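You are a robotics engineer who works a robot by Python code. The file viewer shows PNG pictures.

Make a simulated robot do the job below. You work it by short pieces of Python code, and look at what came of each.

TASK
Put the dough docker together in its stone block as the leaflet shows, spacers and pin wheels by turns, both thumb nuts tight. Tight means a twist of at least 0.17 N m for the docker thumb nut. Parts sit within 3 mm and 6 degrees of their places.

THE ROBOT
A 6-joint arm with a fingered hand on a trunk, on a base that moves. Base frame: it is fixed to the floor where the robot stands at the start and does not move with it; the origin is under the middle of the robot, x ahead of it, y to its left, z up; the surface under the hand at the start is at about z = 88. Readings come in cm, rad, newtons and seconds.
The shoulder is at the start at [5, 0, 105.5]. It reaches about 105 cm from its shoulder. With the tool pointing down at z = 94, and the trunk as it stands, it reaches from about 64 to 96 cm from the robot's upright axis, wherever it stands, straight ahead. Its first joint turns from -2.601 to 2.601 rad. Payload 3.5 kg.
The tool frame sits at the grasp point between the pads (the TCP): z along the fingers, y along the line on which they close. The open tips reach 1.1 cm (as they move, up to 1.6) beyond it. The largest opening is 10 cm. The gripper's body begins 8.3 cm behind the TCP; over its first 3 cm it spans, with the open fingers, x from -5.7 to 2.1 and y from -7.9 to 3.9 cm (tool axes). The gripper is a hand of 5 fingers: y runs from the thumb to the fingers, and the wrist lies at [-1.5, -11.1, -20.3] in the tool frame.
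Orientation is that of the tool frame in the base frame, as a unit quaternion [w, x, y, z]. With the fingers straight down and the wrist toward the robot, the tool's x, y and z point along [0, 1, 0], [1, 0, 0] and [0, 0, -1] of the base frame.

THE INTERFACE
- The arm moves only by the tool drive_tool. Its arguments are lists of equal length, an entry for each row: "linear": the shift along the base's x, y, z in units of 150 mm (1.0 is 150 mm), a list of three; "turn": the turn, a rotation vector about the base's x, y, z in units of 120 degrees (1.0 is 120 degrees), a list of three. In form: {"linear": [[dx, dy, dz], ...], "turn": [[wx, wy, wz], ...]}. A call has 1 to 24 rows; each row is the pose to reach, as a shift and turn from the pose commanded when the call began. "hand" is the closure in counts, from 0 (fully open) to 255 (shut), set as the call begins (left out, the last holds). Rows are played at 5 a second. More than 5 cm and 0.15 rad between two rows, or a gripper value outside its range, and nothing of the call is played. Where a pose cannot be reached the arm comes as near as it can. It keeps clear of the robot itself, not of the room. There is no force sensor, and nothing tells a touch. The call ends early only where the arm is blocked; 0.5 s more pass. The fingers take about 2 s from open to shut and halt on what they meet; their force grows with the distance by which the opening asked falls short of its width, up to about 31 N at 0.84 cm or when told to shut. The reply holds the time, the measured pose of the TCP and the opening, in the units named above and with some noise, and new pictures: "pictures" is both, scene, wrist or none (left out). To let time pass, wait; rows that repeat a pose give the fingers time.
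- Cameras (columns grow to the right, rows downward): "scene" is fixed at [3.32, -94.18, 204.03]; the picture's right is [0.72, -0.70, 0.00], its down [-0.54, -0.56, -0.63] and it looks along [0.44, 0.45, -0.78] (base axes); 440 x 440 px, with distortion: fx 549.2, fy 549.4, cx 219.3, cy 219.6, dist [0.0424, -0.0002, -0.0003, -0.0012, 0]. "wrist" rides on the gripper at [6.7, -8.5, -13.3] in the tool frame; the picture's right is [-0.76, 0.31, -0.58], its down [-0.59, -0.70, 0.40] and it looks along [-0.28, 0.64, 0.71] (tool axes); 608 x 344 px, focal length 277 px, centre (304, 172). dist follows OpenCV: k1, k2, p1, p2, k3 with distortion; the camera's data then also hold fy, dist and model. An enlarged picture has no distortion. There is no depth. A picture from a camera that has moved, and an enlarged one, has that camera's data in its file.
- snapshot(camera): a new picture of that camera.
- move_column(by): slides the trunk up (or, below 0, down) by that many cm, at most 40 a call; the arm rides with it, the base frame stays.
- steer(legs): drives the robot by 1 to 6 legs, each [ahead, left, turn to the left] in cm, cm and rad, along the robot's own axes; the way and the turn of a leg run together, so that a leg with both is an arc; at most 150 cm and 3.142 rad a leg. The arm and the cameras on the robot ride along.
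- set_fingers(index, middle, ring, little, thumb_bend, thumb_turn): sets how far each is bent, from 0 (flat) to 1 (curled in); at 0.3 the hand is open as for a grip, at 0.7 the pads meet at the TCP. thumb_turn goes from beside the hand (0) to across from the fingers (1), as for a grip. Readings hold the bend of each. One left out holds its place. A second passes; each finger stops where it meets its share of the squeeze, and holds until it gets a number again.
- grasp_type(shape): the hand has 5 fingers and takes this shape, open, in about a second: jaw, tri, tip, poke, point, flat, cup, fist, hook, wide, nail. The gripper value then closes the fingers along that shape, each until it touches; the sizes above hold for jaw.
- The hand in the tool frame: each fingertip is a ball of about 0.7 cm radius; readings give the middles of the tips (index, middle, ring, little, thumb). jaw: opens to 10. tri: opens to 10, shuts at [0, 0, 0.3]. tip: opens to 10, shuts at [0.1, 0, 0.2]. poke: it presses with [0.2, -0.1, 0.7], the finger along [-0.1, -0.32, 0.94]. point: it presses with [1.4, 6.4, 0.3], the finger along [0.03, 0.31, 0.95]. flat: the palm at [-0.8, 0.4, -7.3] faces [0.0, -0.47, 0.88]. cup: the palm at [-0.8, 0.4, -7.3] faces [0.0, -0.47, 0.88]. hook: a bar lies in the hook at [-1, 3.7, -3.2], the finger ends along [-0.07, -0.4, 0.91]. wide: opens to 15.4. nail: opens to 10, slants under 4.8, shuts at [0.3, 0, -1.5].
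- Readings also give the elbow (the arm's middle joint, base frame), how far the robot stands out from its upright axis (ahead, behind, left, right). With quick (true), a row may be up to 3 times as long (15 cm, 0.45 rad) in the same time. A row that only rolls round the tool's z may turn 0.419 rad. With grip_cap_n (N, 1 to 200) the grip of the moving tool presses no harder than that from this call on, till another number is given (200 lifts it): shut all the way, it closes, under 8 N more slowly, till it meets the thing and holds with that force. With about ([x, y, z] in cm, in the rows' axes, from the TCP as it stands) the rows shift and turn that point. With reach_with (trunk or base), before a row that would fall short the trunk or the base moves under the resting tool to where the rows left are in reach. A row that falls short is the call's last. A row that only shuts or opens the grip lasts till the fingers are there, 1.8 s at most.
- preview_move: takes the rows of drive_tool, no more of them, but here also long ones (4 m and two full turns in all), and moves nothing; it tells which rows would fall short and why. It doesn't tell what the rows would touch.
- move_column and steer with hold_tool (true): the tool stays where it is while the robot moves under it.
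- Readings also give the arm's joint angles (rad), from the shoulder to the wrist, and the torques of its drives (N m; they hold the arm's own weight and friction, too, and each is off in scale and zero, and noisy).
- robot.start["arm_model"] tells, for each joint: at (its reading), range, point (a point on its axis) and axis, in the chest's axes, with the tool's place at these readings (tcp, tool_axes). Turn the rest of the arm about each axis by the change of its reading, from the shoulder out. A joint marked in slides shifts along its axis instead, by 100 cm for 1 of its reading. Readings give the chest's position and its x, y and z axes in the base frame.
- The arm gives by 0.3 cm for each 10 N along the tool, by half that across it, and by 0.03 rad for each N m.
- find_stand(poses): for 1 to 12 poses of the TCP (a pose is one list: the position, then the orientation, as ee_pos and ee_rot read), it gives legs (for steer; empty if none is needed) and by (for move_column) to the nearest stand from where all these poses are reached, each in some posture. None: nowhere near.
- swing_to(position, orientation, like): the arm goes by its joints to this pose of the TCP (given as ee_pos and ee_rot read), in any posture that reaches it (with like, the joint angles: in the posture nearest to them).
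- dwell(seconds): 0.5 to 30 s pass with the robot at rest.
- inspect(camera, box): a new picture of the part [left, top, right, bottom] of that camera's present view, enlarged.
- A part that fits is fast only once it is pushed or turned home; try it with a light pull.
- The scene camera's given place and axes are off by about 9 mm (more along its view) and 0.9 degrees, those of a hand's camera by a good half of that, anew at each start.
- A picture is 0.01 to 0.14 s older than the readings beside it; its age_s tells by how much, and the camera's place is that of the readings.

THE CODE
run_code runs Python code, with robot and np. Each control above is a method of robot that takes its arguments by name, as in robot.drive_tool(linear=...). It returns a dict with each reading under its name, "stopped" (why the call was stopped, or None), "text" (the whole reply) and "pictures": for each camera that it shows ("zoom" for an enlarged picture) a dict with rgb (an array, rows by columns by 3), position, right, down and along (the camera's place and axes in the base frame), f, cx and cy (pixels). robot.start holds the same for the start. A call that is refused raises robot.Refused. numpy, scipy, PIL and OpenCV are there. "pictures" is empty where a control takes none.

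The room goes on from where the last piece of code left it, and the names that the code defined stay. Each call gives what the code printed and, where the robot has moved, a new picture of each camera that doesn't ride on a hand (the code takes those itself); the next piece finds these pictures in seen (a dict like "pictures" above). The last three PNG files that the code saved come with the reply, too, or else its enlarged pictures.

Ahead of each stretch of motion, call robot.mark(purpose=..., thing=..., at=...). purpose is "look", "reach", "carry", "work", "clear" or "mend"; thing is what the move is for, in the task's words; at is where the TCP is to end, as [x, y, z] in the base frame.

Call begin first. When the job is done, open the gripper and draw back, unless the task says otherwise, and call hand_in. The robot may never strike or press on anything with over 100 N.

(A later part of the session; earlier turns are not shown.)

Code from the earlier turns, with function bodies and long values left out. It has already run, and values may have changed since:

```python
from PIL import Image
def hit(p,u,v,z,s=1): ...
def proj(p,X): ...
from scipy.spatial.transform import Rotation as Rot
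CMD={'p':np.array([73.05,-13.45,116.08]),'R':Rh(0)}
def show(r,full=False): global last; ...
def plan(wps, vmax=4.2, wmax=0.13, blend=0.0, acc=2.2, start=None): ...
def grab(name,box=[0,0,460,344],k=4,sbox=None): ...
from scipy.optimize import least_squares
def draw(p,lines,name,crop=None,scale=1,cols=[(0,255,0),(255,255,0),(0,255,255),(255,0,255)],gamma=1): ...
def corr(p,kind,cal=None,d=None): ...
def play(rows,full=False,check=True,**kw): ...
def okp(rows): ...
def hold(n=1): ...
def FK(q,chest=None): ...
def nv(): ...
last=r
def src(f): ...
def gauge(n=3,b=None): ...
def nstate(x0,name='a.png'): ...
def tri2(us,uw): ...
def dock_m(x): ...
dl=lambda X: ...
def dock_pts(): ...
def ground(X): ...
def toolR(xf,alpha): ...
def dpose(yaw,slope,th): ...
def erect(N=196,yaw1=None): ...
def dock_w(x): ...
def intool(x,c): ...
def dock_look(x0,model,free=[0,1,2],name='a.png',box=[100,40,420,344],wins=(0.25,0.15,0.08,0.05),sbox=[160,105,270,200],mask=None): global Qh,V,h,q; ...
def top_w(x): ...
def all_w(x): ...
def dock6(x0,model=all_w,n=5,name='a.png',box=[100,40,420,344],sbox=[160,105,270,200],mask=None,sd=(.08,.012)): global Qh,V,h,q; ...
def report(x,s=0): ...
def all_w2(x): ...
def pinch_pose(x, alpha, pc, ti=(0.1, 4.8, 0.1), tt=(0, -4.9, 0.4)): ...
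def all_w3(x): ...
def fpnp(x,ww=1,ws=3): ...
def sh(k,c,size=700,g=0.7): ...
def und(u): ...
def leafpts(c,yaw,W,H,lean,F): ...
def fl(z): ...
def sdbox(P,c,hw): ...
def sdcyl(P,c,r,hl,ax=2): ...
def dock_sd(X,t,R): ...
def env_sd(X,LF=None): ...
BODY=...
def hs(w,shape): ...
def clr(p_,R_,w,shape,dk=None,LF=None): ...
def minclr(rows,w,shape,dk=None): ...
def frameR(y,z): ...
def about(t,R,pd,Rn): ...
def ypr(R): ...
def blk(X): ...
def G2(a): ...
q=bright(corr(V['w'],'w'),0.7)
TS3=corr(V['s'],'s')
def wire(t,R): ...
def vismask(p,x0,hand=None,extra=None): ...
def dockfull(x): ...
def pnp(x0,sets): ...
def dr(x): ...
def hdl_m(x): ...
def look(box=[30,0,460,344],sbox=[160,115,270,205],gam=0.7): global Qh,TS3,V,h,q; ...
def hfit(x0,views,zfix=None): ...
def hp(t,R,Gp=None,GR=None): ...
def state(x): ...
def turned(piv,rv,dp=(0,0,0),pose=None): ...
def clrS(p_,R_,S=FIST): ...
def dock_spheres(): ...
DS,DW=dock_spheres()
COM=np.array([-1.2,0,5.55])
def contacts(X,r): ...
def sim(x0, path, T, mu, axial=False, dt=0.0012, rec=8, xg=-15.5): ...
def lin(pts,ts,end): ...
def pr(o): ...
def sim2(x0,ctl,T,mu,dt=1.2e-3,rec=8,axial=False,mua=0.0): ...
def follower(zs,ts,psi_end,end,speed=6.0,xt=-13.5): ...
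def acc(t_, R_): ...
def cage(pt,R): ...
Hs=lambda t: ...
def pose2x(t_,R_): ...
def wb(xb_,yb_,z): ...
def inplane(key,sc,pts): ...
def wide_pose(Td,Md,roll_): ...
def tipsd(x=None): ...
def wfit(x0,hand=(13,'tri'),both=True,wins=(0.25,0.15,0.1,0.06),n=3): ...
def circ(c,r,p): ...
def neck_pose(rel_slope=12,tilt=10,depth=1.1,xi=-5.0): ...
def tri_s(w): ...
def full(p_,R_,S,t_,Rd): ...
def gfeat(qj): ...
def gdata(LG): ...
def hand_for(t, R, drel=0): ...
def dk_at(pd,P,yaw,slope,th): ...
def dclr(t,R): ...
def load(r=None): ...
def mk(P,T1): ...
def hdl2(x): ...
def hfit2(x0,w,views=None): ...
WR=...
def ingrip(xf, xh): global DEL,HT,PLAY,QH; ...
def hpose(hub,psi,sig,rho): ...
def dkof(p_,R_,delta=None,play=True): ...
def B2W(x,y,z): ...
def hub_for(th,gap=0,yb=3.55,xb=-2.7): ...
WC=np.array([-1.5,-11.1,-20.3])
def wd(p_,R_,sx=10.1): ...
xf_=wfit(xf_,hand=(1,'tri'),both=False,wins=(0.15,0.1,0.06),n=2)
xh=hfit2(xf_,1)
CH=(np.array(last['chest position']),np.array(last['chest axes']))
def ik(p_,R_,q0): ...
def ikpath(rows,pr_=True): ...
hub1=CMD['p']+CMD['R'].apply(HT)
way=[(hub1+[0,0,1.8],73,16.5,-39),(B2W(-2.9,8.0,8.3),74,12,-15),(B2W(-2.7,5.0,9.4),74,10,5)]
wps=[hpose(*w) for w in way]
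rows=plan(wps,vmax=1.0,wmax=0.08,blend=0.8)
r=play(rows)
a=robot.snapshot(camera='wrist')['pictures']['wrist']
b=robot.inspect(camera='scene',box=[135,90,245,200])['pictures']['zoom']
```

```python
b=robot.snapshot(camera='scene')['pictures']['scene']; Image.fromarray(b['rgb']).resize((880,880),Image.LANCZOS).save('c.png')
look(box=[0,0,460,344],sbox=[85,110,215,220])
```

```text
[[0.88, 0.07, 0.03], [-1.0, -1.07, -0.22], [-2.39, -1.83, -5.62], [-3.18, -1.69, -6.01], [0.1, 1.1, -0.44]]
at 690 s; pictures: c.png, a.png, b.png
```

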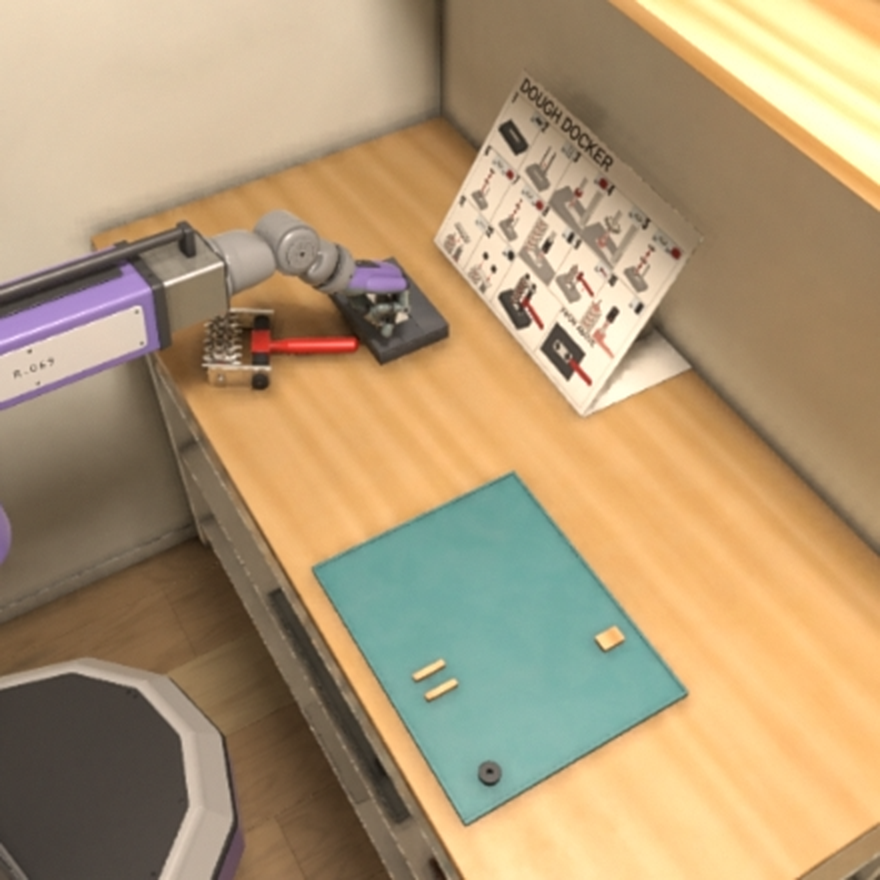

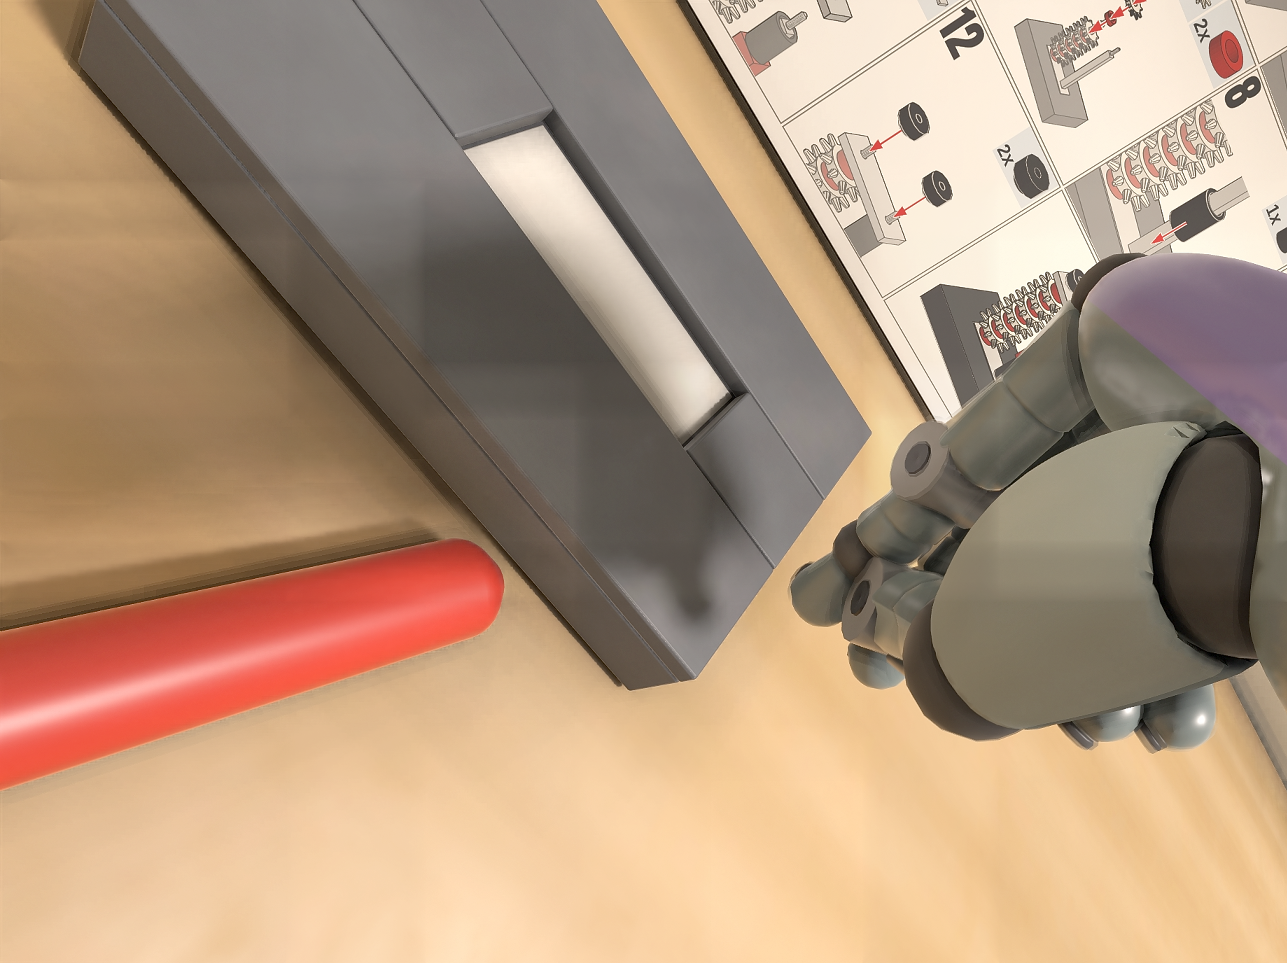

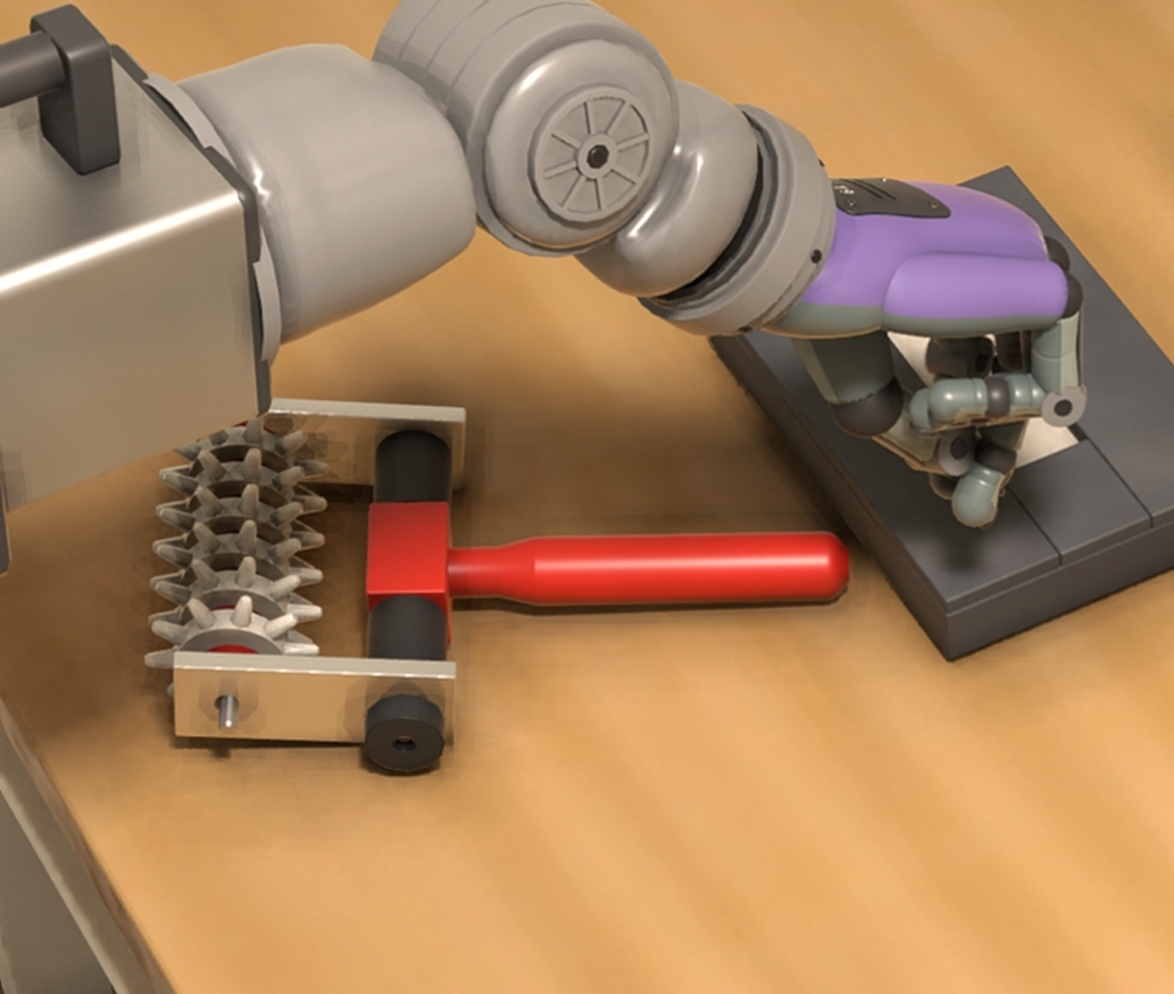

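```python
robot.mark(purpose='mend',thing='empty hand (open it after the drop)',at=CMD['p'].round(1).tolist())
r=play(hold(3),hand=150,grip_cap_n=8); print(r['fingertips'])
look(box=[0,0,460,344],sbox=[70,120,200,230])
S0=corr(grab(nv(),box=[0,0,300,200],k=2,sbox=[20,100,220,380])['s'],'s') if False else None
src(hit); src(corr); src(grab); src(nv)
```

```text
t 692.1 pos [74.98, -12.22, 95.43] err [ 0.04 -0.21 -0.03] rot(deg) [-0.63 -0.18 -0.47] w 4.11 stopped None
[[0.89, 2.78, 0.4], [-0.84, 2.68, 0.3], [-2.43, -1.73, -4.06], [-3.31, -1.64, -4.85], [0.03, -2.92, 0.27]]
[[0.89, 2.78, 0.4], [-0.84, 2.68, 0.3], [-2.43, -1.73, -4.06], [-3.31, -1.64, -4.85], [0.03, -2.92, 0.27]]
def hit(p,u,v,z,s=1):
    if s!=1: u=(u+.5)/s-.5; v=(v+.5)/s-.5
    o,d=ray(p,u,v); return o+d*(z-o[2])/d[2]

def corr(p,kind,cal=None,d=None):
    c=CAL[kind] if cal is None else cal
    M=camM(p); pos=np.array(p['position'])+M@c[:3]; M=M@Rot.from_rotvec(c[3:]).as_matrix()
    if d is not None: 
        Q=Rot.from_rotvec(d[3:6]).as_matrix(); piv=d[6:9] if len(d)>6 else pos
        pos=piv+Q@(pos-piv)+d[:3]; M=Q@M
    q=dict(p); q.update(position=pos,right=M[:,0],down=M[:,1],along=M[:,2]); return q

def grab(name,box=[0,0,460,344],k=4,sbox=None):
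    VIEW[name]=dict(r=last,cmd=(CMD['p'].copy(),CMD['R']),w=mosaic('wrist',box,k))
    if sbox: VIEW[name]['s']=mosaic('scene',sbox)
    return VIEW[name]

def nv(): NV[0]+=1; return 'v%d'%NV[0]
at 692 s; pictures: scene, a.png, b.png
```

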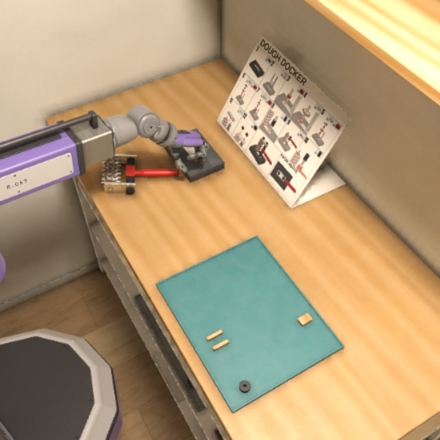

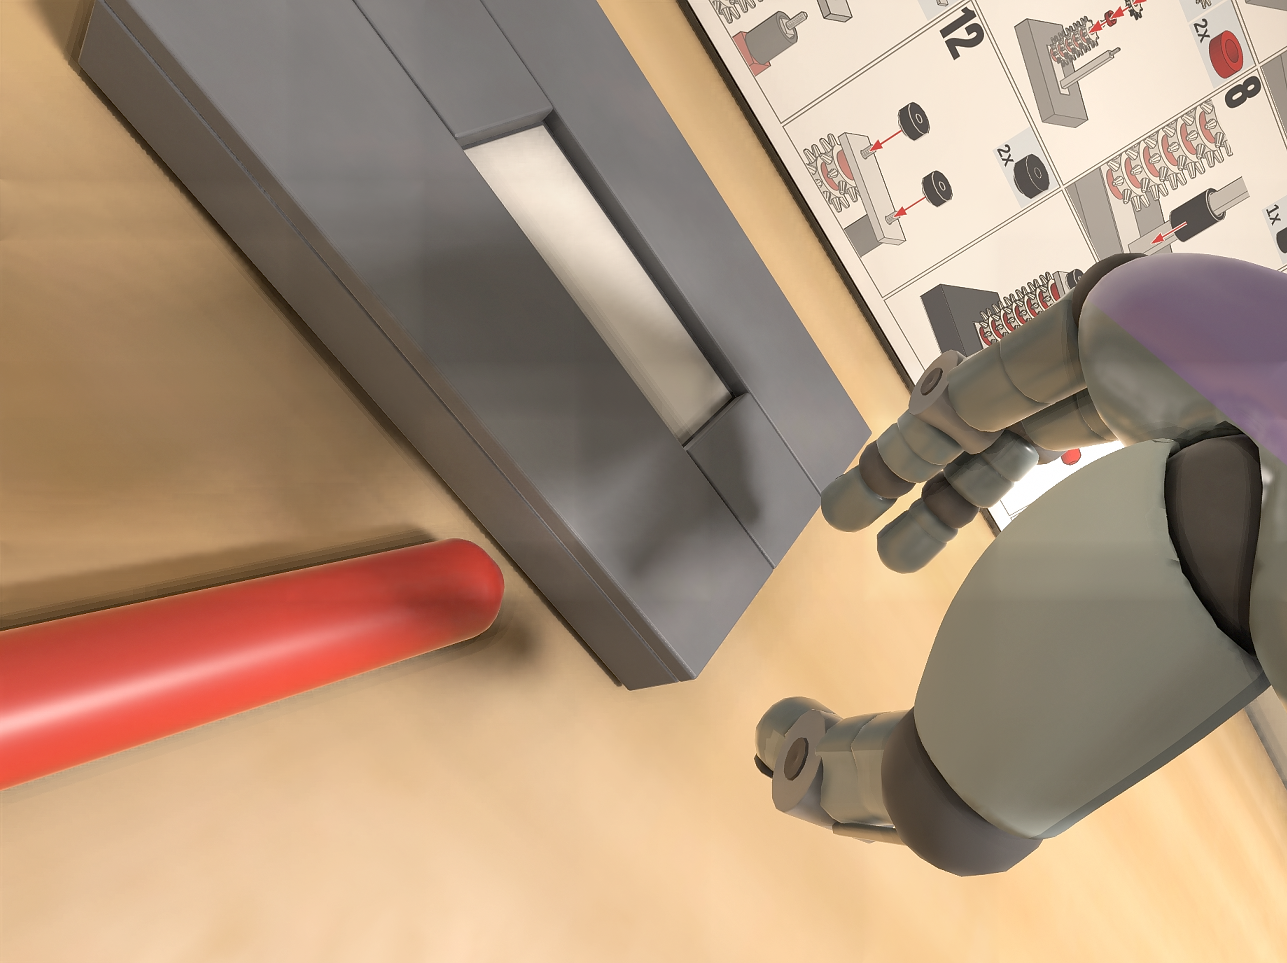

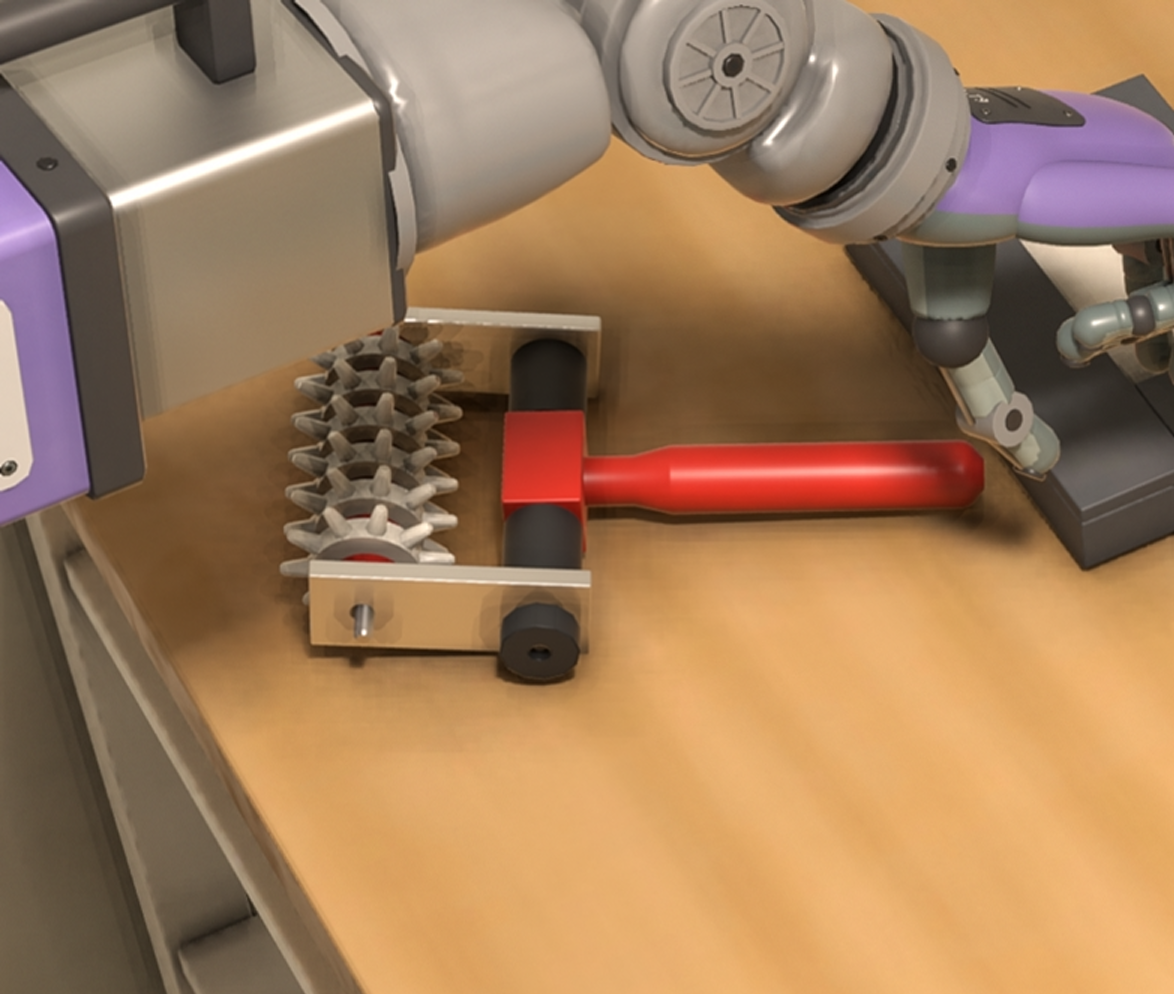

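```python
Ls=[((4.3,-1.6,11.3),(310,574)),((-4.3,-1.6,11.3),(590,587)),((4.3,1.6,11.3),(311,646)),((-4.3,1.6,11.3),(590,655)),((4.3,-1.6,10.7),(310,561)),((-4.3,-1.6,10.7),(590,572)),((-4.3,-1.6,-.6),(600,317)),((-4.3,-1.6,0),(600,330)),((-4.3,1.6,0),(598,398))]
R0_=dpose(135,8,180); t0_=hit(TS3,450,340,90.5,1.5)
xg=pnp(np.r_[t0_,R0_.as_rotvec()],[(TS3,1.5,1,Ls)]); dr(xg); state(xg)
def flatpose(z): R=dpose(z[2],z[3],180); return np.r_[np.r_[z[0],z[1],88.05+1.6*np.cos(np.radians(z[3]))+4.3*np.sin(np.radians(z[3]))],R.as_rotvec()]
def f_(z): x=flatpose(z); return (proj(TS3,x[:3]+Rot.from_rotvec(x[3:]).apply(np.array([a for a,b in Ls],float)))-((np.array([b for a,b in Ls],float)+.5)/1.5-.5)).ravel()
s_=least_squares(f_,[xg[0],xg[1],135,8]); print(s_.x.round(2),np.sqrt((s_.fun**2).mean()).round(2)); xg=flatpose(s_.x); dr(xg); Rg=Rot.from_rotvec(xg[3:])
E=np.array([hit(TS3,u,v,88.05,1.5) for u,v in[(100,545),(200,725),(300,890),(365,994)]]); print(E.round(2))
Sfull=corr(robot.snapshot(camera='scene')['pictures']['scene'],'s') ; 
e=E[-1]-E[0]; e/=np.linalg.norm(e); nE=np.array([e[1],-e[0],0])*-1; print('edge heading',np.degrees(np.arctan2(e[1],e[0])).round(1),'inward',nE.round(2))
for nm,P in dict(platecornerAx=[4.3,0,11.3],platecornerSq=[-4.3,0,11.3],nut=[-2.7,0,12.75],stud=[2.7,0,12.46],wheel6=[5.4,0,9.2],baseAx=[4.3,0,-.6],baseSq=[-4.3,0,-.6],end=[-16.6,0,5.3]).items():
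    X=xg[:3]+Rg.apply(P); print(nm,X.round(1),'from edge',((X-E[0])@nE).round(1),'blk',blk(X).round(1))
draw(TS3,wire(xg[:3],Rg)+[E],'b.png',scale=1.5);
```

```text
rms 0.5 max 1.0
[64.95  8.07 89.86] yaw,slope,th [138.8   7.6 180.3] handle [67.2  -0.8  88.82] top [57.7  -0.21 89.8 ]
table -1.48 at [-16.4   1.1   5.2]
block 0.82 at [-16.4  -0.3   4.2]
leaf 21.02 at [-16.4  -0.3   4.2]
handle in tool [array([12.38, -9.24,  3.24]), array([ 9.11, -4.55,  5.06])] axes in tool [[0.54, -0.78, -0.3], [0.33, -0.13, 0.93], [-0.77, -0.61, 0.18]]
[ 64.74   7.75 138.92   7.57] 0.56
[64.74  7.75 90.2 ] yaw,slope,th [138.9   7.6 180. ] handle [67.   -1.12 89.2 ] top [57.51 -0.54 90.2 ]
[[52.3  11.36 88.05]
 [49.93  2.89 88.05]
 [48.06 -4.61 88.05]
 [46.97 -9.18 88.05]]
edge heading -104.6 inward [ 0.97 -0.25 -0.  ]
platecornerAx [54.1  2.  90.8] from edge 4.1 blk [ 0.1 28.4 -0.3]
platecornerSq [60.5 -3.6 89.6] from edge 11.7 blk [-3.6 20.7 -1.5]
nut [58.4 -3.6 89.8] from edge 9.6 blk [-4.3 22.8 -1.3]
stud [54.5  0.1 90.6] from edge 5.0 blk [-1.6 27.5 -0.5]
wheel6 [54.7  4.3 90.9] from edge 4.0 blk [ 2.5 28.4 -0.2]
baseAx [61.9 11.  90.8] from edge 9.4 blk [10.8 23.1 -0.3]
baseSq [68.3  5.4 89.6] from edge 17.0 blk [ 7.  15.5 -1.5]
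end [73.7 -7.1 88. ] from edge 25.3 blk [-3.6  7.1 -3.1]
at 692 s; pictures: b.png
```

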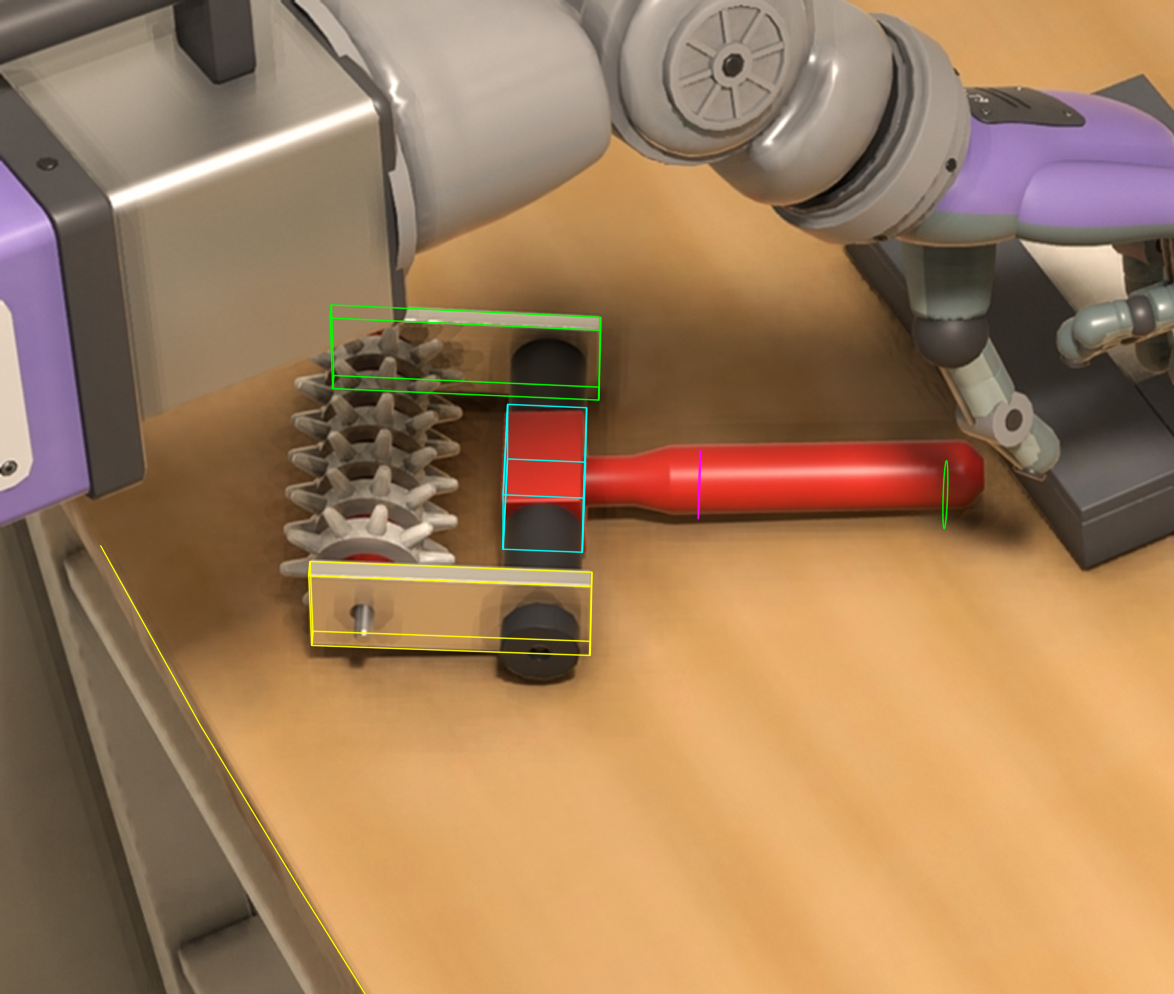

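```python
XDK=xg.copy(); RDK=Rg; TE=(E[0].copy(),nE.copy())
print([hit(Sfull,u,v,88.05).round(1).tolist() for u,v in[(221,59),(46,121),(440,290)]])
import re
def sim3(x0,ctl,T,mu,pd,dt=1.2e-3,rec=10,k=4,com=None):
    com=COM if com is None else np.array(com); g=981*0.25; R=Rot.from_rotvec(x0[3:]).as_matrix(); c=x0[:3]+R@com; v=np.zeros(3); w=np.zeros(3); I=np.array([18.,40,24]); m=1/g
    keep=DS[:,0]>-4.6; S=DS[keep]; W_=DW[keep]; P0=S[:,:3]-com; r=S[:,3]; sp=np.zeros((3,len(S),3)); out=[]; n=int(T/dt); f=np.zeros(3)
    for s in range(n):
        X=P0@R.T; F=np.array([0,0,-1.])-m*3*v; M=-m*60*w; new=np.zeros_like(sp); cts=[]
        for kk_,i,pen,N in contacts(X+c,r):
            kk=40/len(i)**0.7; a=X[i]-N*r[i,None]; vv=v+np.cross(w,a); vn=(vv*N).sum(1); fn=np.maximum(kk*(pen-0.006*vn),0); u=sp[kk_,i]+vv*dt; u-=N*(u*N).sum(1)[:,None]
            zz=R[:,2]-N*(N@R[:,2])[:,None]; zz/=np.linalg.norm(zz,axis=1)[:,None]+1e-9; wh=W_[i]; u[wh]=(zz*(u*zz).sum(1)[:,None])[wh]
            L=np.linalg.norm(u,axis=1)*kk; u*=np.minimum(1,mu*fn/(L+1e-9))[:,None]; new[kk_,i]=u; ff=N*fn[:,None]-kk*u; F+=ff.sum(0); M+=np.cross(a,ff).sum(0); cts=S[i][:,:3]
        sp=new; hp_=ctl(s*dt); f=np.zeros(3)
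        if hp_ is not None: a=R@(pd-com); f=k*(hp_-(c+a))-0.03*(v+np.cross(w,a)); F+=f; M+=np.cross(a,f)
        v+=F/m*dt; wl=R.T@w; wl+=(R.T@M)/(m*I)*dt; w=R@wl; c=c+v*dt; th=w*dt; K_=np.array([[0,-th[2],th[1]],[th[2],0,-th[0]],[-th[1],th[0],0]]); R=(np.eye(3)+K_+K_@K_/2)@R
        if (s+1)%(n//rec)==0: Rr=Rot.from_matrix(R); R=Rr.as_matrix(); out.append((c-R@com,Rr,R.T@f,cts))
    return out
NUT=np.array([-2.7,0,12.2]); CS=np.array([-4.3,1.6,-.6])
def erect_pose(a,x=None):
    # docker turned up by a degrees about its base's low edge; the square-bar corner stays put
    x=XDK if x is None else x; R0=Rot.from_rotvec(x[3:]); y0,s0,_=ypr(R0); c0=x[:3]+R0.apply(CS); ar=np.radians(a)
    rw=1.6+7*np.tan(np.radians(s0)); s=np.degrees(np.arctan(max(0,(rw-1.6)*np.cos(ar)-1.55*np.sin(ar))/7)); R=dpose(y0,s,180-a); return np.r_[c0[:2],88.05]-R.apply(CS),R
for mu,com in[(0.3,None),(0.7,None),(0.4,(-0.6,0,5.0)),(0.4,(-1.8,0,5.6))]:
    def ctl(t):
        if t>3.4: return None
        t_,R_=erect_pose(np.clip((t-.2)/3*90,0,90)); return t_+R_.apply(NUT)
    o=sim3(XDK+[0,0,.02,0,0,0],ctl,4,mu,NUT,com=com); print(mu,com)
    for t_,R_,f,ct in o: print('   ',ypr(R_).round(0),'corner',(t_+R_.apply(CS)).round(1),'f',f.round(2))
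```

```text
[[122.9, 24.2, 88.0], [59.9, 40.1, 88.0], [92.9, -81.9, 88.0]]
0.3 None
    [139.   8. 175.] corner [68.2  5.6 88. ] f [ 0.03 -0.46  0.07]
    [139.   4. 163.] corner [68.2  5.6 88. ] f [-0.01 -0.42  0.15]
    [138.   1. 150.] corner [68.2  5.6 88. ] f [-0.03 -0.36  0.2 ]
    [139.  -0. 138.] corner [68.2  5.6 88. ] f [ 0.   -0.34  0.29]
    [139.   0. 126.] corner [68.2  5.6 88. ] f [-0.01 -0.25  0.3 ]
    [139.   0. 114.] corner [68.2  5.5 88. ] f [-0.02 -0.15  0.24]
    [139.   0. 102.] corner [68.2  5.5 88. ] f [-0.02 -0.04  0.13]
    [139.   0.  90.] corner [68.2  5.5 88.1] f [-0.06  0.05 -0.06]
    [139.   0.  90.] corner [68.1  5.5 88.1] f [0. 0. 0.]
    [139.   0.  90.] corner [68.1  5.5 88.1] f [0. 0. 0.]
0.7 None
    [139.   8. 175.] corner [68.1  5.6 88. ] f [-0.03 -0.48  0.08]
    [139.   4. 163.] corner [68.1  5.6 88. ] f [-0.05 -0.43  0.16]
    [139.   1. 150.] corner [68.1  5.6 88. ] f [-0.08 -0.37  0.2 ]
    [139.  -0. 138.] corner [68.2  5.6 88. ] f [-0.   -0.35  0.31]
    [139.   0. 126.] corner [68.1  5.6 88. ] f [-0.04 -0.26  0.31]
    [140.   0. 114.] corner [68.1  5.6 88. ] f [-0.07 -0.15  0.26]
    [139.   0. 102.] corner [68.1  5.6 88. ] f [-0.1  -0.04  0.14]
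    [139.   0.  90.] corner [68.1  5.6 88.1] f [-0.16  0.05 -0.07]
    [139.   0.  90.] corner [68.1  5.6 88.1] f [0. 0. 0.]
    [139.   0.  90.] corner [68.1  5.6 88.1] f [0. 0. 0.]
0.4 (-0.6, 0, 5.0)
    [139.   7. 175.] corner [68.2  5.6 88. ] f [-0.01 -0.4   0.14]
    [138.   4. 162.] corner [68.2  5.6 88. ] f [-0.04 -0.37  0.21]
    [138.   1. 150.] corner [68.2  5.6 88. ] f [-0.06 -0.32  0.25]
    [139.  -0. 138.] corner [68.2  5.6 88. ] f [-0.02 -0.31  0.33]
    [139.  -0. 126.] corner [68.2  5.6 88. ] f [-0.02 -0.23  0.32]
    [139.   0. 114.] corner [68.2  5.5 88. ] f [-0.02 -0.13  0.26]
    [139.   0. 102.] corner [68.2  5.5 88. ] f [-0.02 -0.03  0.13]
    [139.   0.  90.] corner [68.2  5.5 88.1] f [-0.03  0.07 -0.06]
    [139.   0.  90.] corner [68.2  5.5 88.1] f [0. 0. 0.]
    [139.   0.  90.] corner [68.2  5.5 88.1] f [0. 0. 0.]
0.4 (-1.8, 0, 5.6)
    [139.   8. 175.] corner [68.1  5.6 88. ] f [ 0.04 -0.47  0.03]
    [139.   4. 163.] corner [68.1  5.6 88. ] f [-0.01 -0.43  0.11]
    [139.   1. 150.] corner [68.1  5.6 88. ] f [-0.03 -0.38  0.16]
    [139.   0. 138.] corner [68.1  5.6 87.9] f [ 0.01 -0.34  0.27]
    [139.   0. 126.] corner [68.1  5.6 88. ] f [-0.01 -0.25  0.28]
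    [139.   0. 114.] corner [68.1  5.6 88. ] f [-0.04 -0.15  0.24]
    [139.   0. 102.] corner [68.1  5.6 88. ] f [-0.07 -0.04  0.13]
    [139.   0.  90.] corner [68.1  5.6 88.1] f [-0.12  0.04 -0.07]
    [139.   0.  90.] corner [68.1  5.6 88.1] f [0. 0. 0.]
    [139.   0.  90.] corner [68.1  5.6 88.1] f [0. 0. 0.]
at 692 s; pictures: none, as the robot has not moved
```

```python
def nut_grip(e=50,low=0.3,zc=12.22):
    R=frameR([-1,0,0],-np.array([0,-np.sin(np.radians(e)),np.cos(np.radians(e))])); return np.array([-2.7,low,zc])-R.apply([0.08,0,0.27]),R
def tip_s(w):
    h_=w/2; yp=min(5.6,3.3+0.42*h_)
    return np.array([(.12,h_+.68,.3,.62),(.3,(2*(h_+.7)+yp)/3+.1,-1.2,.7),(.7,yp,-3.3,.9),(0,-h_-.68,.25,.65),(0,-min(5.6,h_*.62+2.55),-1.95,.95),(0,-4.6,-5,1.3),(-.9,-1.15,-3.6,.7),(-.9,.3,-2.7,.75),(-1,2.4,-3,.9),(-2.3,-1.7,-4.2,.7),(-2.6,-.4,-3.3,.78),(-2.8,1.8,-3.4,.9),(-3.3,-1.6,-4.8,.7),(-3.9,-.5,-4.1,.72),(-4.5,1.1,-4.2,.85)]+[b for b in BODY if b[:3]!=(0,-6.0,-4.5)])
def erect_hand(a,e0=50,low=0.3,zc=12.22,slip=22):
    t_,R_=erect_pose(a); e=e0+slip*np.clip((a-50)/40,0,1)**1.5; return (*hp(t_,R_,*nut_grip(e,low,zc)),t_,R_)
for a in(0,15,30,45,60,75,90):
    p_,R_,t_,Rd=erect_hand(a); W=p_+R_.apply(WC); print(a,p_.round(1),W.round(1),wd(p_,R_,-5.4),{k:v for k,v in full(p_,R_,tip_s(2.4),t_,Rd).items() if k in('table','block','top','whl','stud','hdl','slv')})
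for dx in(-14,-15.5,-17):
    CH0=(np.array(last['chest position'])+[dx,0,0],np.array(last['chest axes'])); CH=CH0; q_=np.array(last['joint angles']); out=[]
    p0_,R0_=erect_hand(0)[:2]; rws=plan([(p0_+R0_.apply([0,0,-5]),R0_)],start=(CMD['p']+[dx,0,0],CMD['R']),vmax=2)+[erect_hand(a)[:2] for a in range(0,91,5)]
    for p_,R_ in rws: q_=ik(p_,R_,q_); out.append(q_)
    out=np.array(out); print(dx,'min',out.min(0).round(2),'max',out.max(0).round(2),'min|q5|',abs(out[:,5]).min().round(2))
```

```text
0 [58.6 -3.4 89.7] [ 42.4  -8.1 105.6] (50.8, 28) {'table': 0.63, 'block': 12.92, 'top': 0.29, 'slv': 1.27, 'whl': 2.27, 'hdl': 5.59, 'stud': 1.52}
15 [59.2 -2.9 92.9] [ 45.3  -3.9 111.4] (51.7, 40) {'table': 3.91, 'block': 13.03, 'top': 0.29, 'slv': 1.27, 'whl': 2.27, 'hdl': 5.59, 'stud': 1.52}
30 [60.1 -1.4 95.8] [ 48.5   2.1 115.6] (54.2, 53) {'table': 6.89, 'block': 13.92, 'top': 0.29, 'slv': 1.27, 'whl': 2.27, 'hdl': 5.59, 'stud': 1.52}
45 [61.6  0.4 98.3] [ 53.4   7.9 118.7] (59.4, 68) {'table': 9.33, 'block': 14.2, 'top': 0.29, 'slv': 1.27, 'whl': 2.27, 'hdl': 5.59, 'stud': 1.52}
60 [ 63.5   2.6 100.1] [ 59.4  14.8 119.4] (66.5, 83) {'table': 11.09, 'block': 14.06, 'top': 0.29, 'slv': 1.27, 'whl': 2.27, 'hdl': 5.59, 'stud': 1.51}
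75 [ 65.7   5.1 101. ] [ 66.2  22.6 116.2] (75.3, 98) {'table': 12.05, 'block': 12.97, 'top': 0.29, 'slv': 1.27, 'whl': 2.27, 'hdl': 5.59, 'stud': 1.5}
90 [ 68.    7.7 101. ] [ 72.   29.2 108.7] (83.6, 110) {'table': 8.32, 'block': 11.03, 'top': 0.3, 'slv': 1.27, 'whl': 2.27, 'hdl': 5.6, 'stud': 1.51}
-14 min [-0.37  1.26  0.   -0.01 -1.24 -1.93 -0.02] max [ 0.24  1.55  0.    0.34  0.41 -0.49  0.97] min|q5| 0.49
-15.5 min [-0.36  1.27  0.    0.01 -1.25 -1.92 -0.02] max [ 0.23  1.55  0.    0.36  0.4  -0.49  0.97] min|q5| 0.49
-17 min [-0.36  1.28  0.    0.02 -1.25 -1.92 -0.02] max [ 0.22  1.55  0.    0.37  0.39 -0.5   0.96] min|q5| 0.5
at 692 s; pictures: none, as the robot has not moved
```

```python
def erect_hand(a,e0=50,low=0.3,zc=12.22,slip=24):
    t_,R_=erect_pose(a); e=e0-slip*np.clip((a-45)/45,0,1)**1.5; return (*hp(t_,R_,*nut_grip(e,low,zc)),t_,R_)
for a in(60,75,90):
    p_,R_,t_,Rd=erect_hand(a); W=p_+R_.apply(WC); print(a,p_.round(1),W.round(1),wd(p_,R_,-5.4))
XH=None
print(min(min(full(CMD['p']+[dx,0,0],CMD['R'],tri_s(4.1),XDK[:3],RDK).values()) for dx in np.arange(0,-17,-1.)))
def resync(r,old):
    # the commanded pose rides with the base
    (x0,y0,h0),(x1,y1,h1)=old['robot x, y, heading'],r['robot x, y, heading']; Q=Rot.from_rotvec([0,0,h1-h0]); CMD['p']=np.r_[x1,y1,0]+Q.apply(CMD['p']-[x0,y0,0]); CMD['R']=Q*CMD['R']; show(r)
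    global CH; CH=(np.array(r['chest position']),np.array(r['chest axes']))
old=last; robot.mark(purpose='mend',thing='docker (back off to reach its nut)',at=(CMD['p']+[-15.5,0,0]).round(1).tolist())
r=robot.steer(legs=[[-15.5,0,0]]); resync(r,old); print(r['robot x, y, heading'],r['chest position'])
```

```text
60 [ 63.5   2.6 100.1] [ 57.7  12.9 120.1] (64.4, 78)
75 [ 65.6   5.1 101. ] [ 61.3  17.  120.4] (68.9, 84)
90 [ 67.9   7.6 101.1] [ 64.5  20.6 120.1] (72.8, 88)
3.24
t 693.8 pos [59.45, -12.04, 95.52] err [-0.26  0.29  0.06] rot(deg) [-0.63 -0.18 -0.35] w 4.11 stopped None
[-10.43, -0.23, 0.002] [-10.49, 0.09, 120.89]
at 694 s; pictures: scene
```

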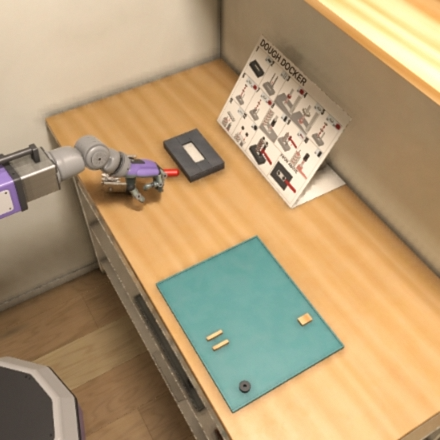

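```python
CMD['p']=np.array([59.43,-11.88,95.48])
look(box=[0,0,460,344],sbox=[70,120,200,230])
draw(q,wire(XDK[:3],RDK),'a.png',scale=.7);
```

```text
[[0.89, 2.78, 0.4], [-0.84, 2.68, 0.3], [-2.43, -1.73, -4.06], [-3.31, -1.64, -4.85], [0.03, -2.92, 0.27]]
at 694 s; pictures: b.png, a.png
```

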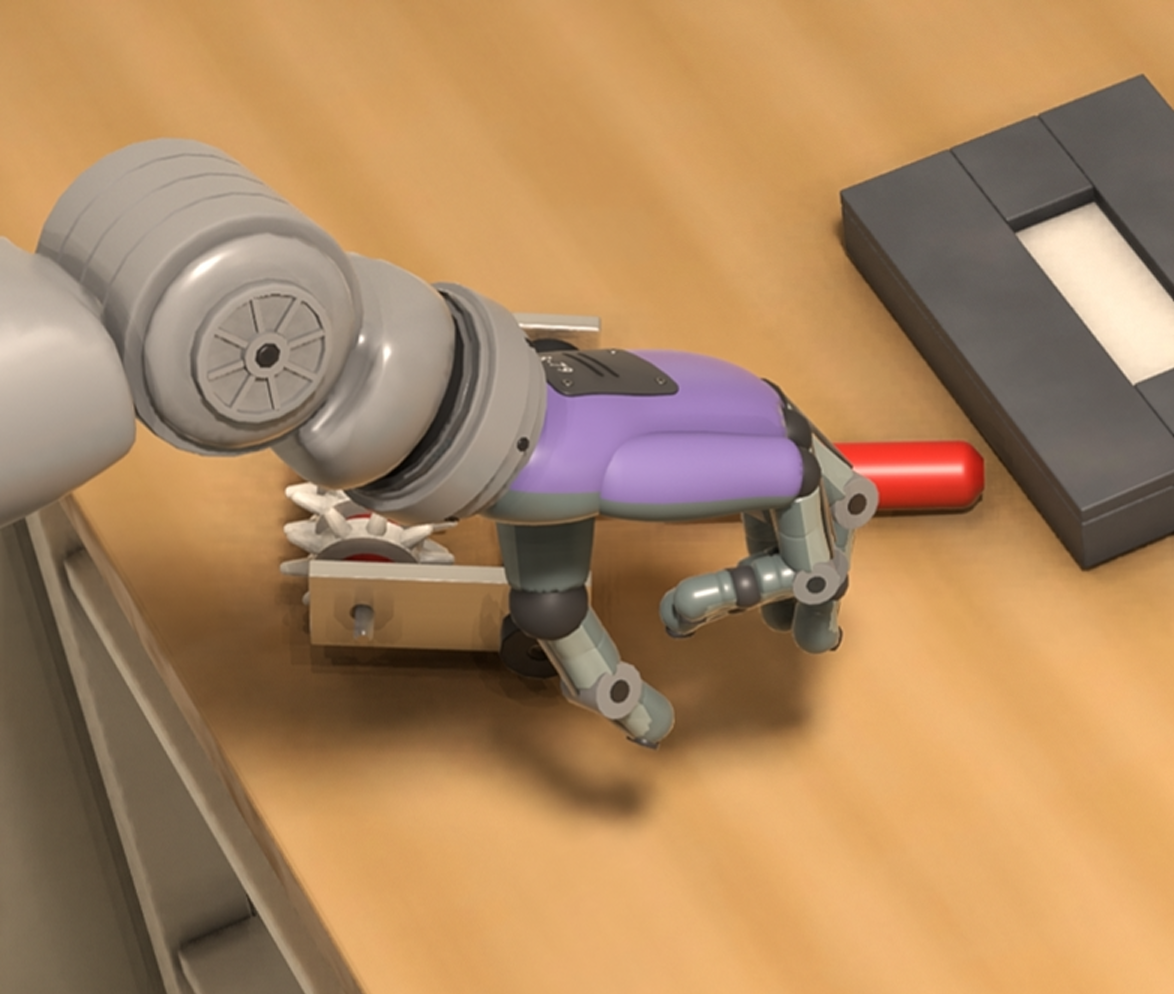

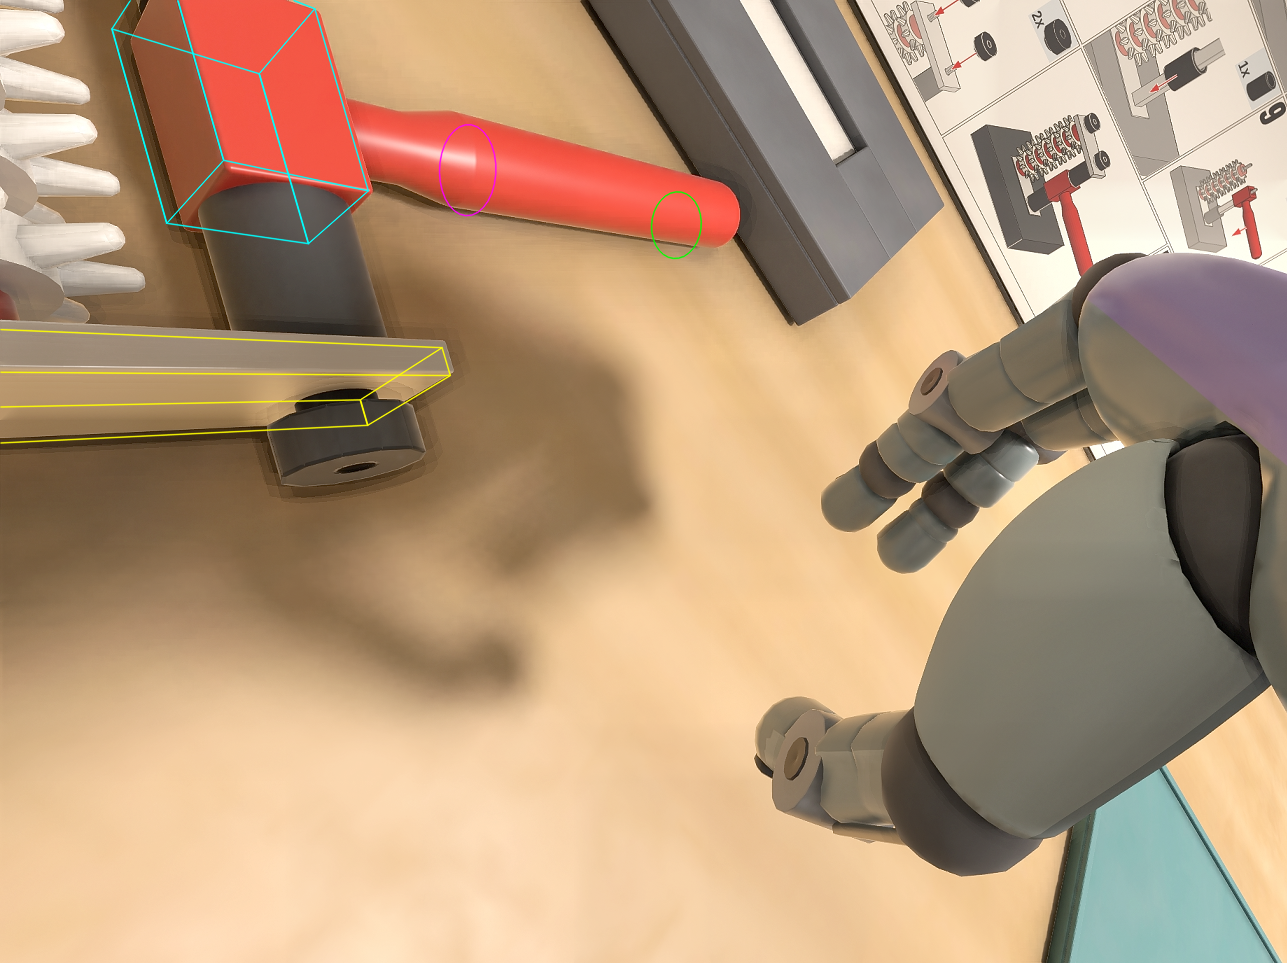

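```python
pG,RG=erect_hand(0)[:2]; pre=pG+RG.apply([0,0,-2.6])
rows=plan([(pre+RG.apply([0,0,-2.0])+[0,0,.6],RG),(pre,RG)],vmax=1.6,wmax=0.12,blend=0.8); Q_=ikpath(rows)
print(len(rows),okp(rows)[0],'slide',Q_[:,3].min().round(3),'|q5|',abs(Q_[:,5]).min().round(2),min(min(full(p_,R_,tip_s(5),XDK[:3],RDK).values()) for p_,R_ in rows))
robot.mark(purpose='mend',thing='docker (pinch nut 1 to stand it up)',at=pG.round(1).tolist())
r=robot.grasp_type(shape='tip'); show(r)
r=play(rows,hand=158); print(r['fingertips'],r['joint angles']); look(box=[30,0,460,344],sbox=[70,130,170,220])
```

```text
12 True slide 0.011 |q5| 0.54 1.99
t 694.7 pos [59.49, -12.04, 95.51] err [ 0.06 -0.16  0.03] rot(deg) [-0.63 -0.18 -0.35] w 9.96 stopped None
t 697.7 pos [57.72, -5.09, 91.61] err [ 0.06 -0.27 -0.07] rot(deg) [-0.71  0.65 -0.17] w 3.27 stopped None
[[0.02, 2.69, 0.43], [-0.86, -1.24, -3.14], [-2.43, -1.73, -4.06], [-3.27, -1.52, -4.96], [-0.01, -2.71, 0.33]] [0.201, 1.307, 0.0, 0.017, 0.354, -0.546, 0.569]
[[0.02, 2.69, 0.43], [-0.86, -1.24, -3.14], [-2.43, -1.73, -4.06], [-3.27, -1.52, -4.96], [-0.01, -2.71, 0.33]]
at 698 s; pictures: scene, a.png, b.png
```

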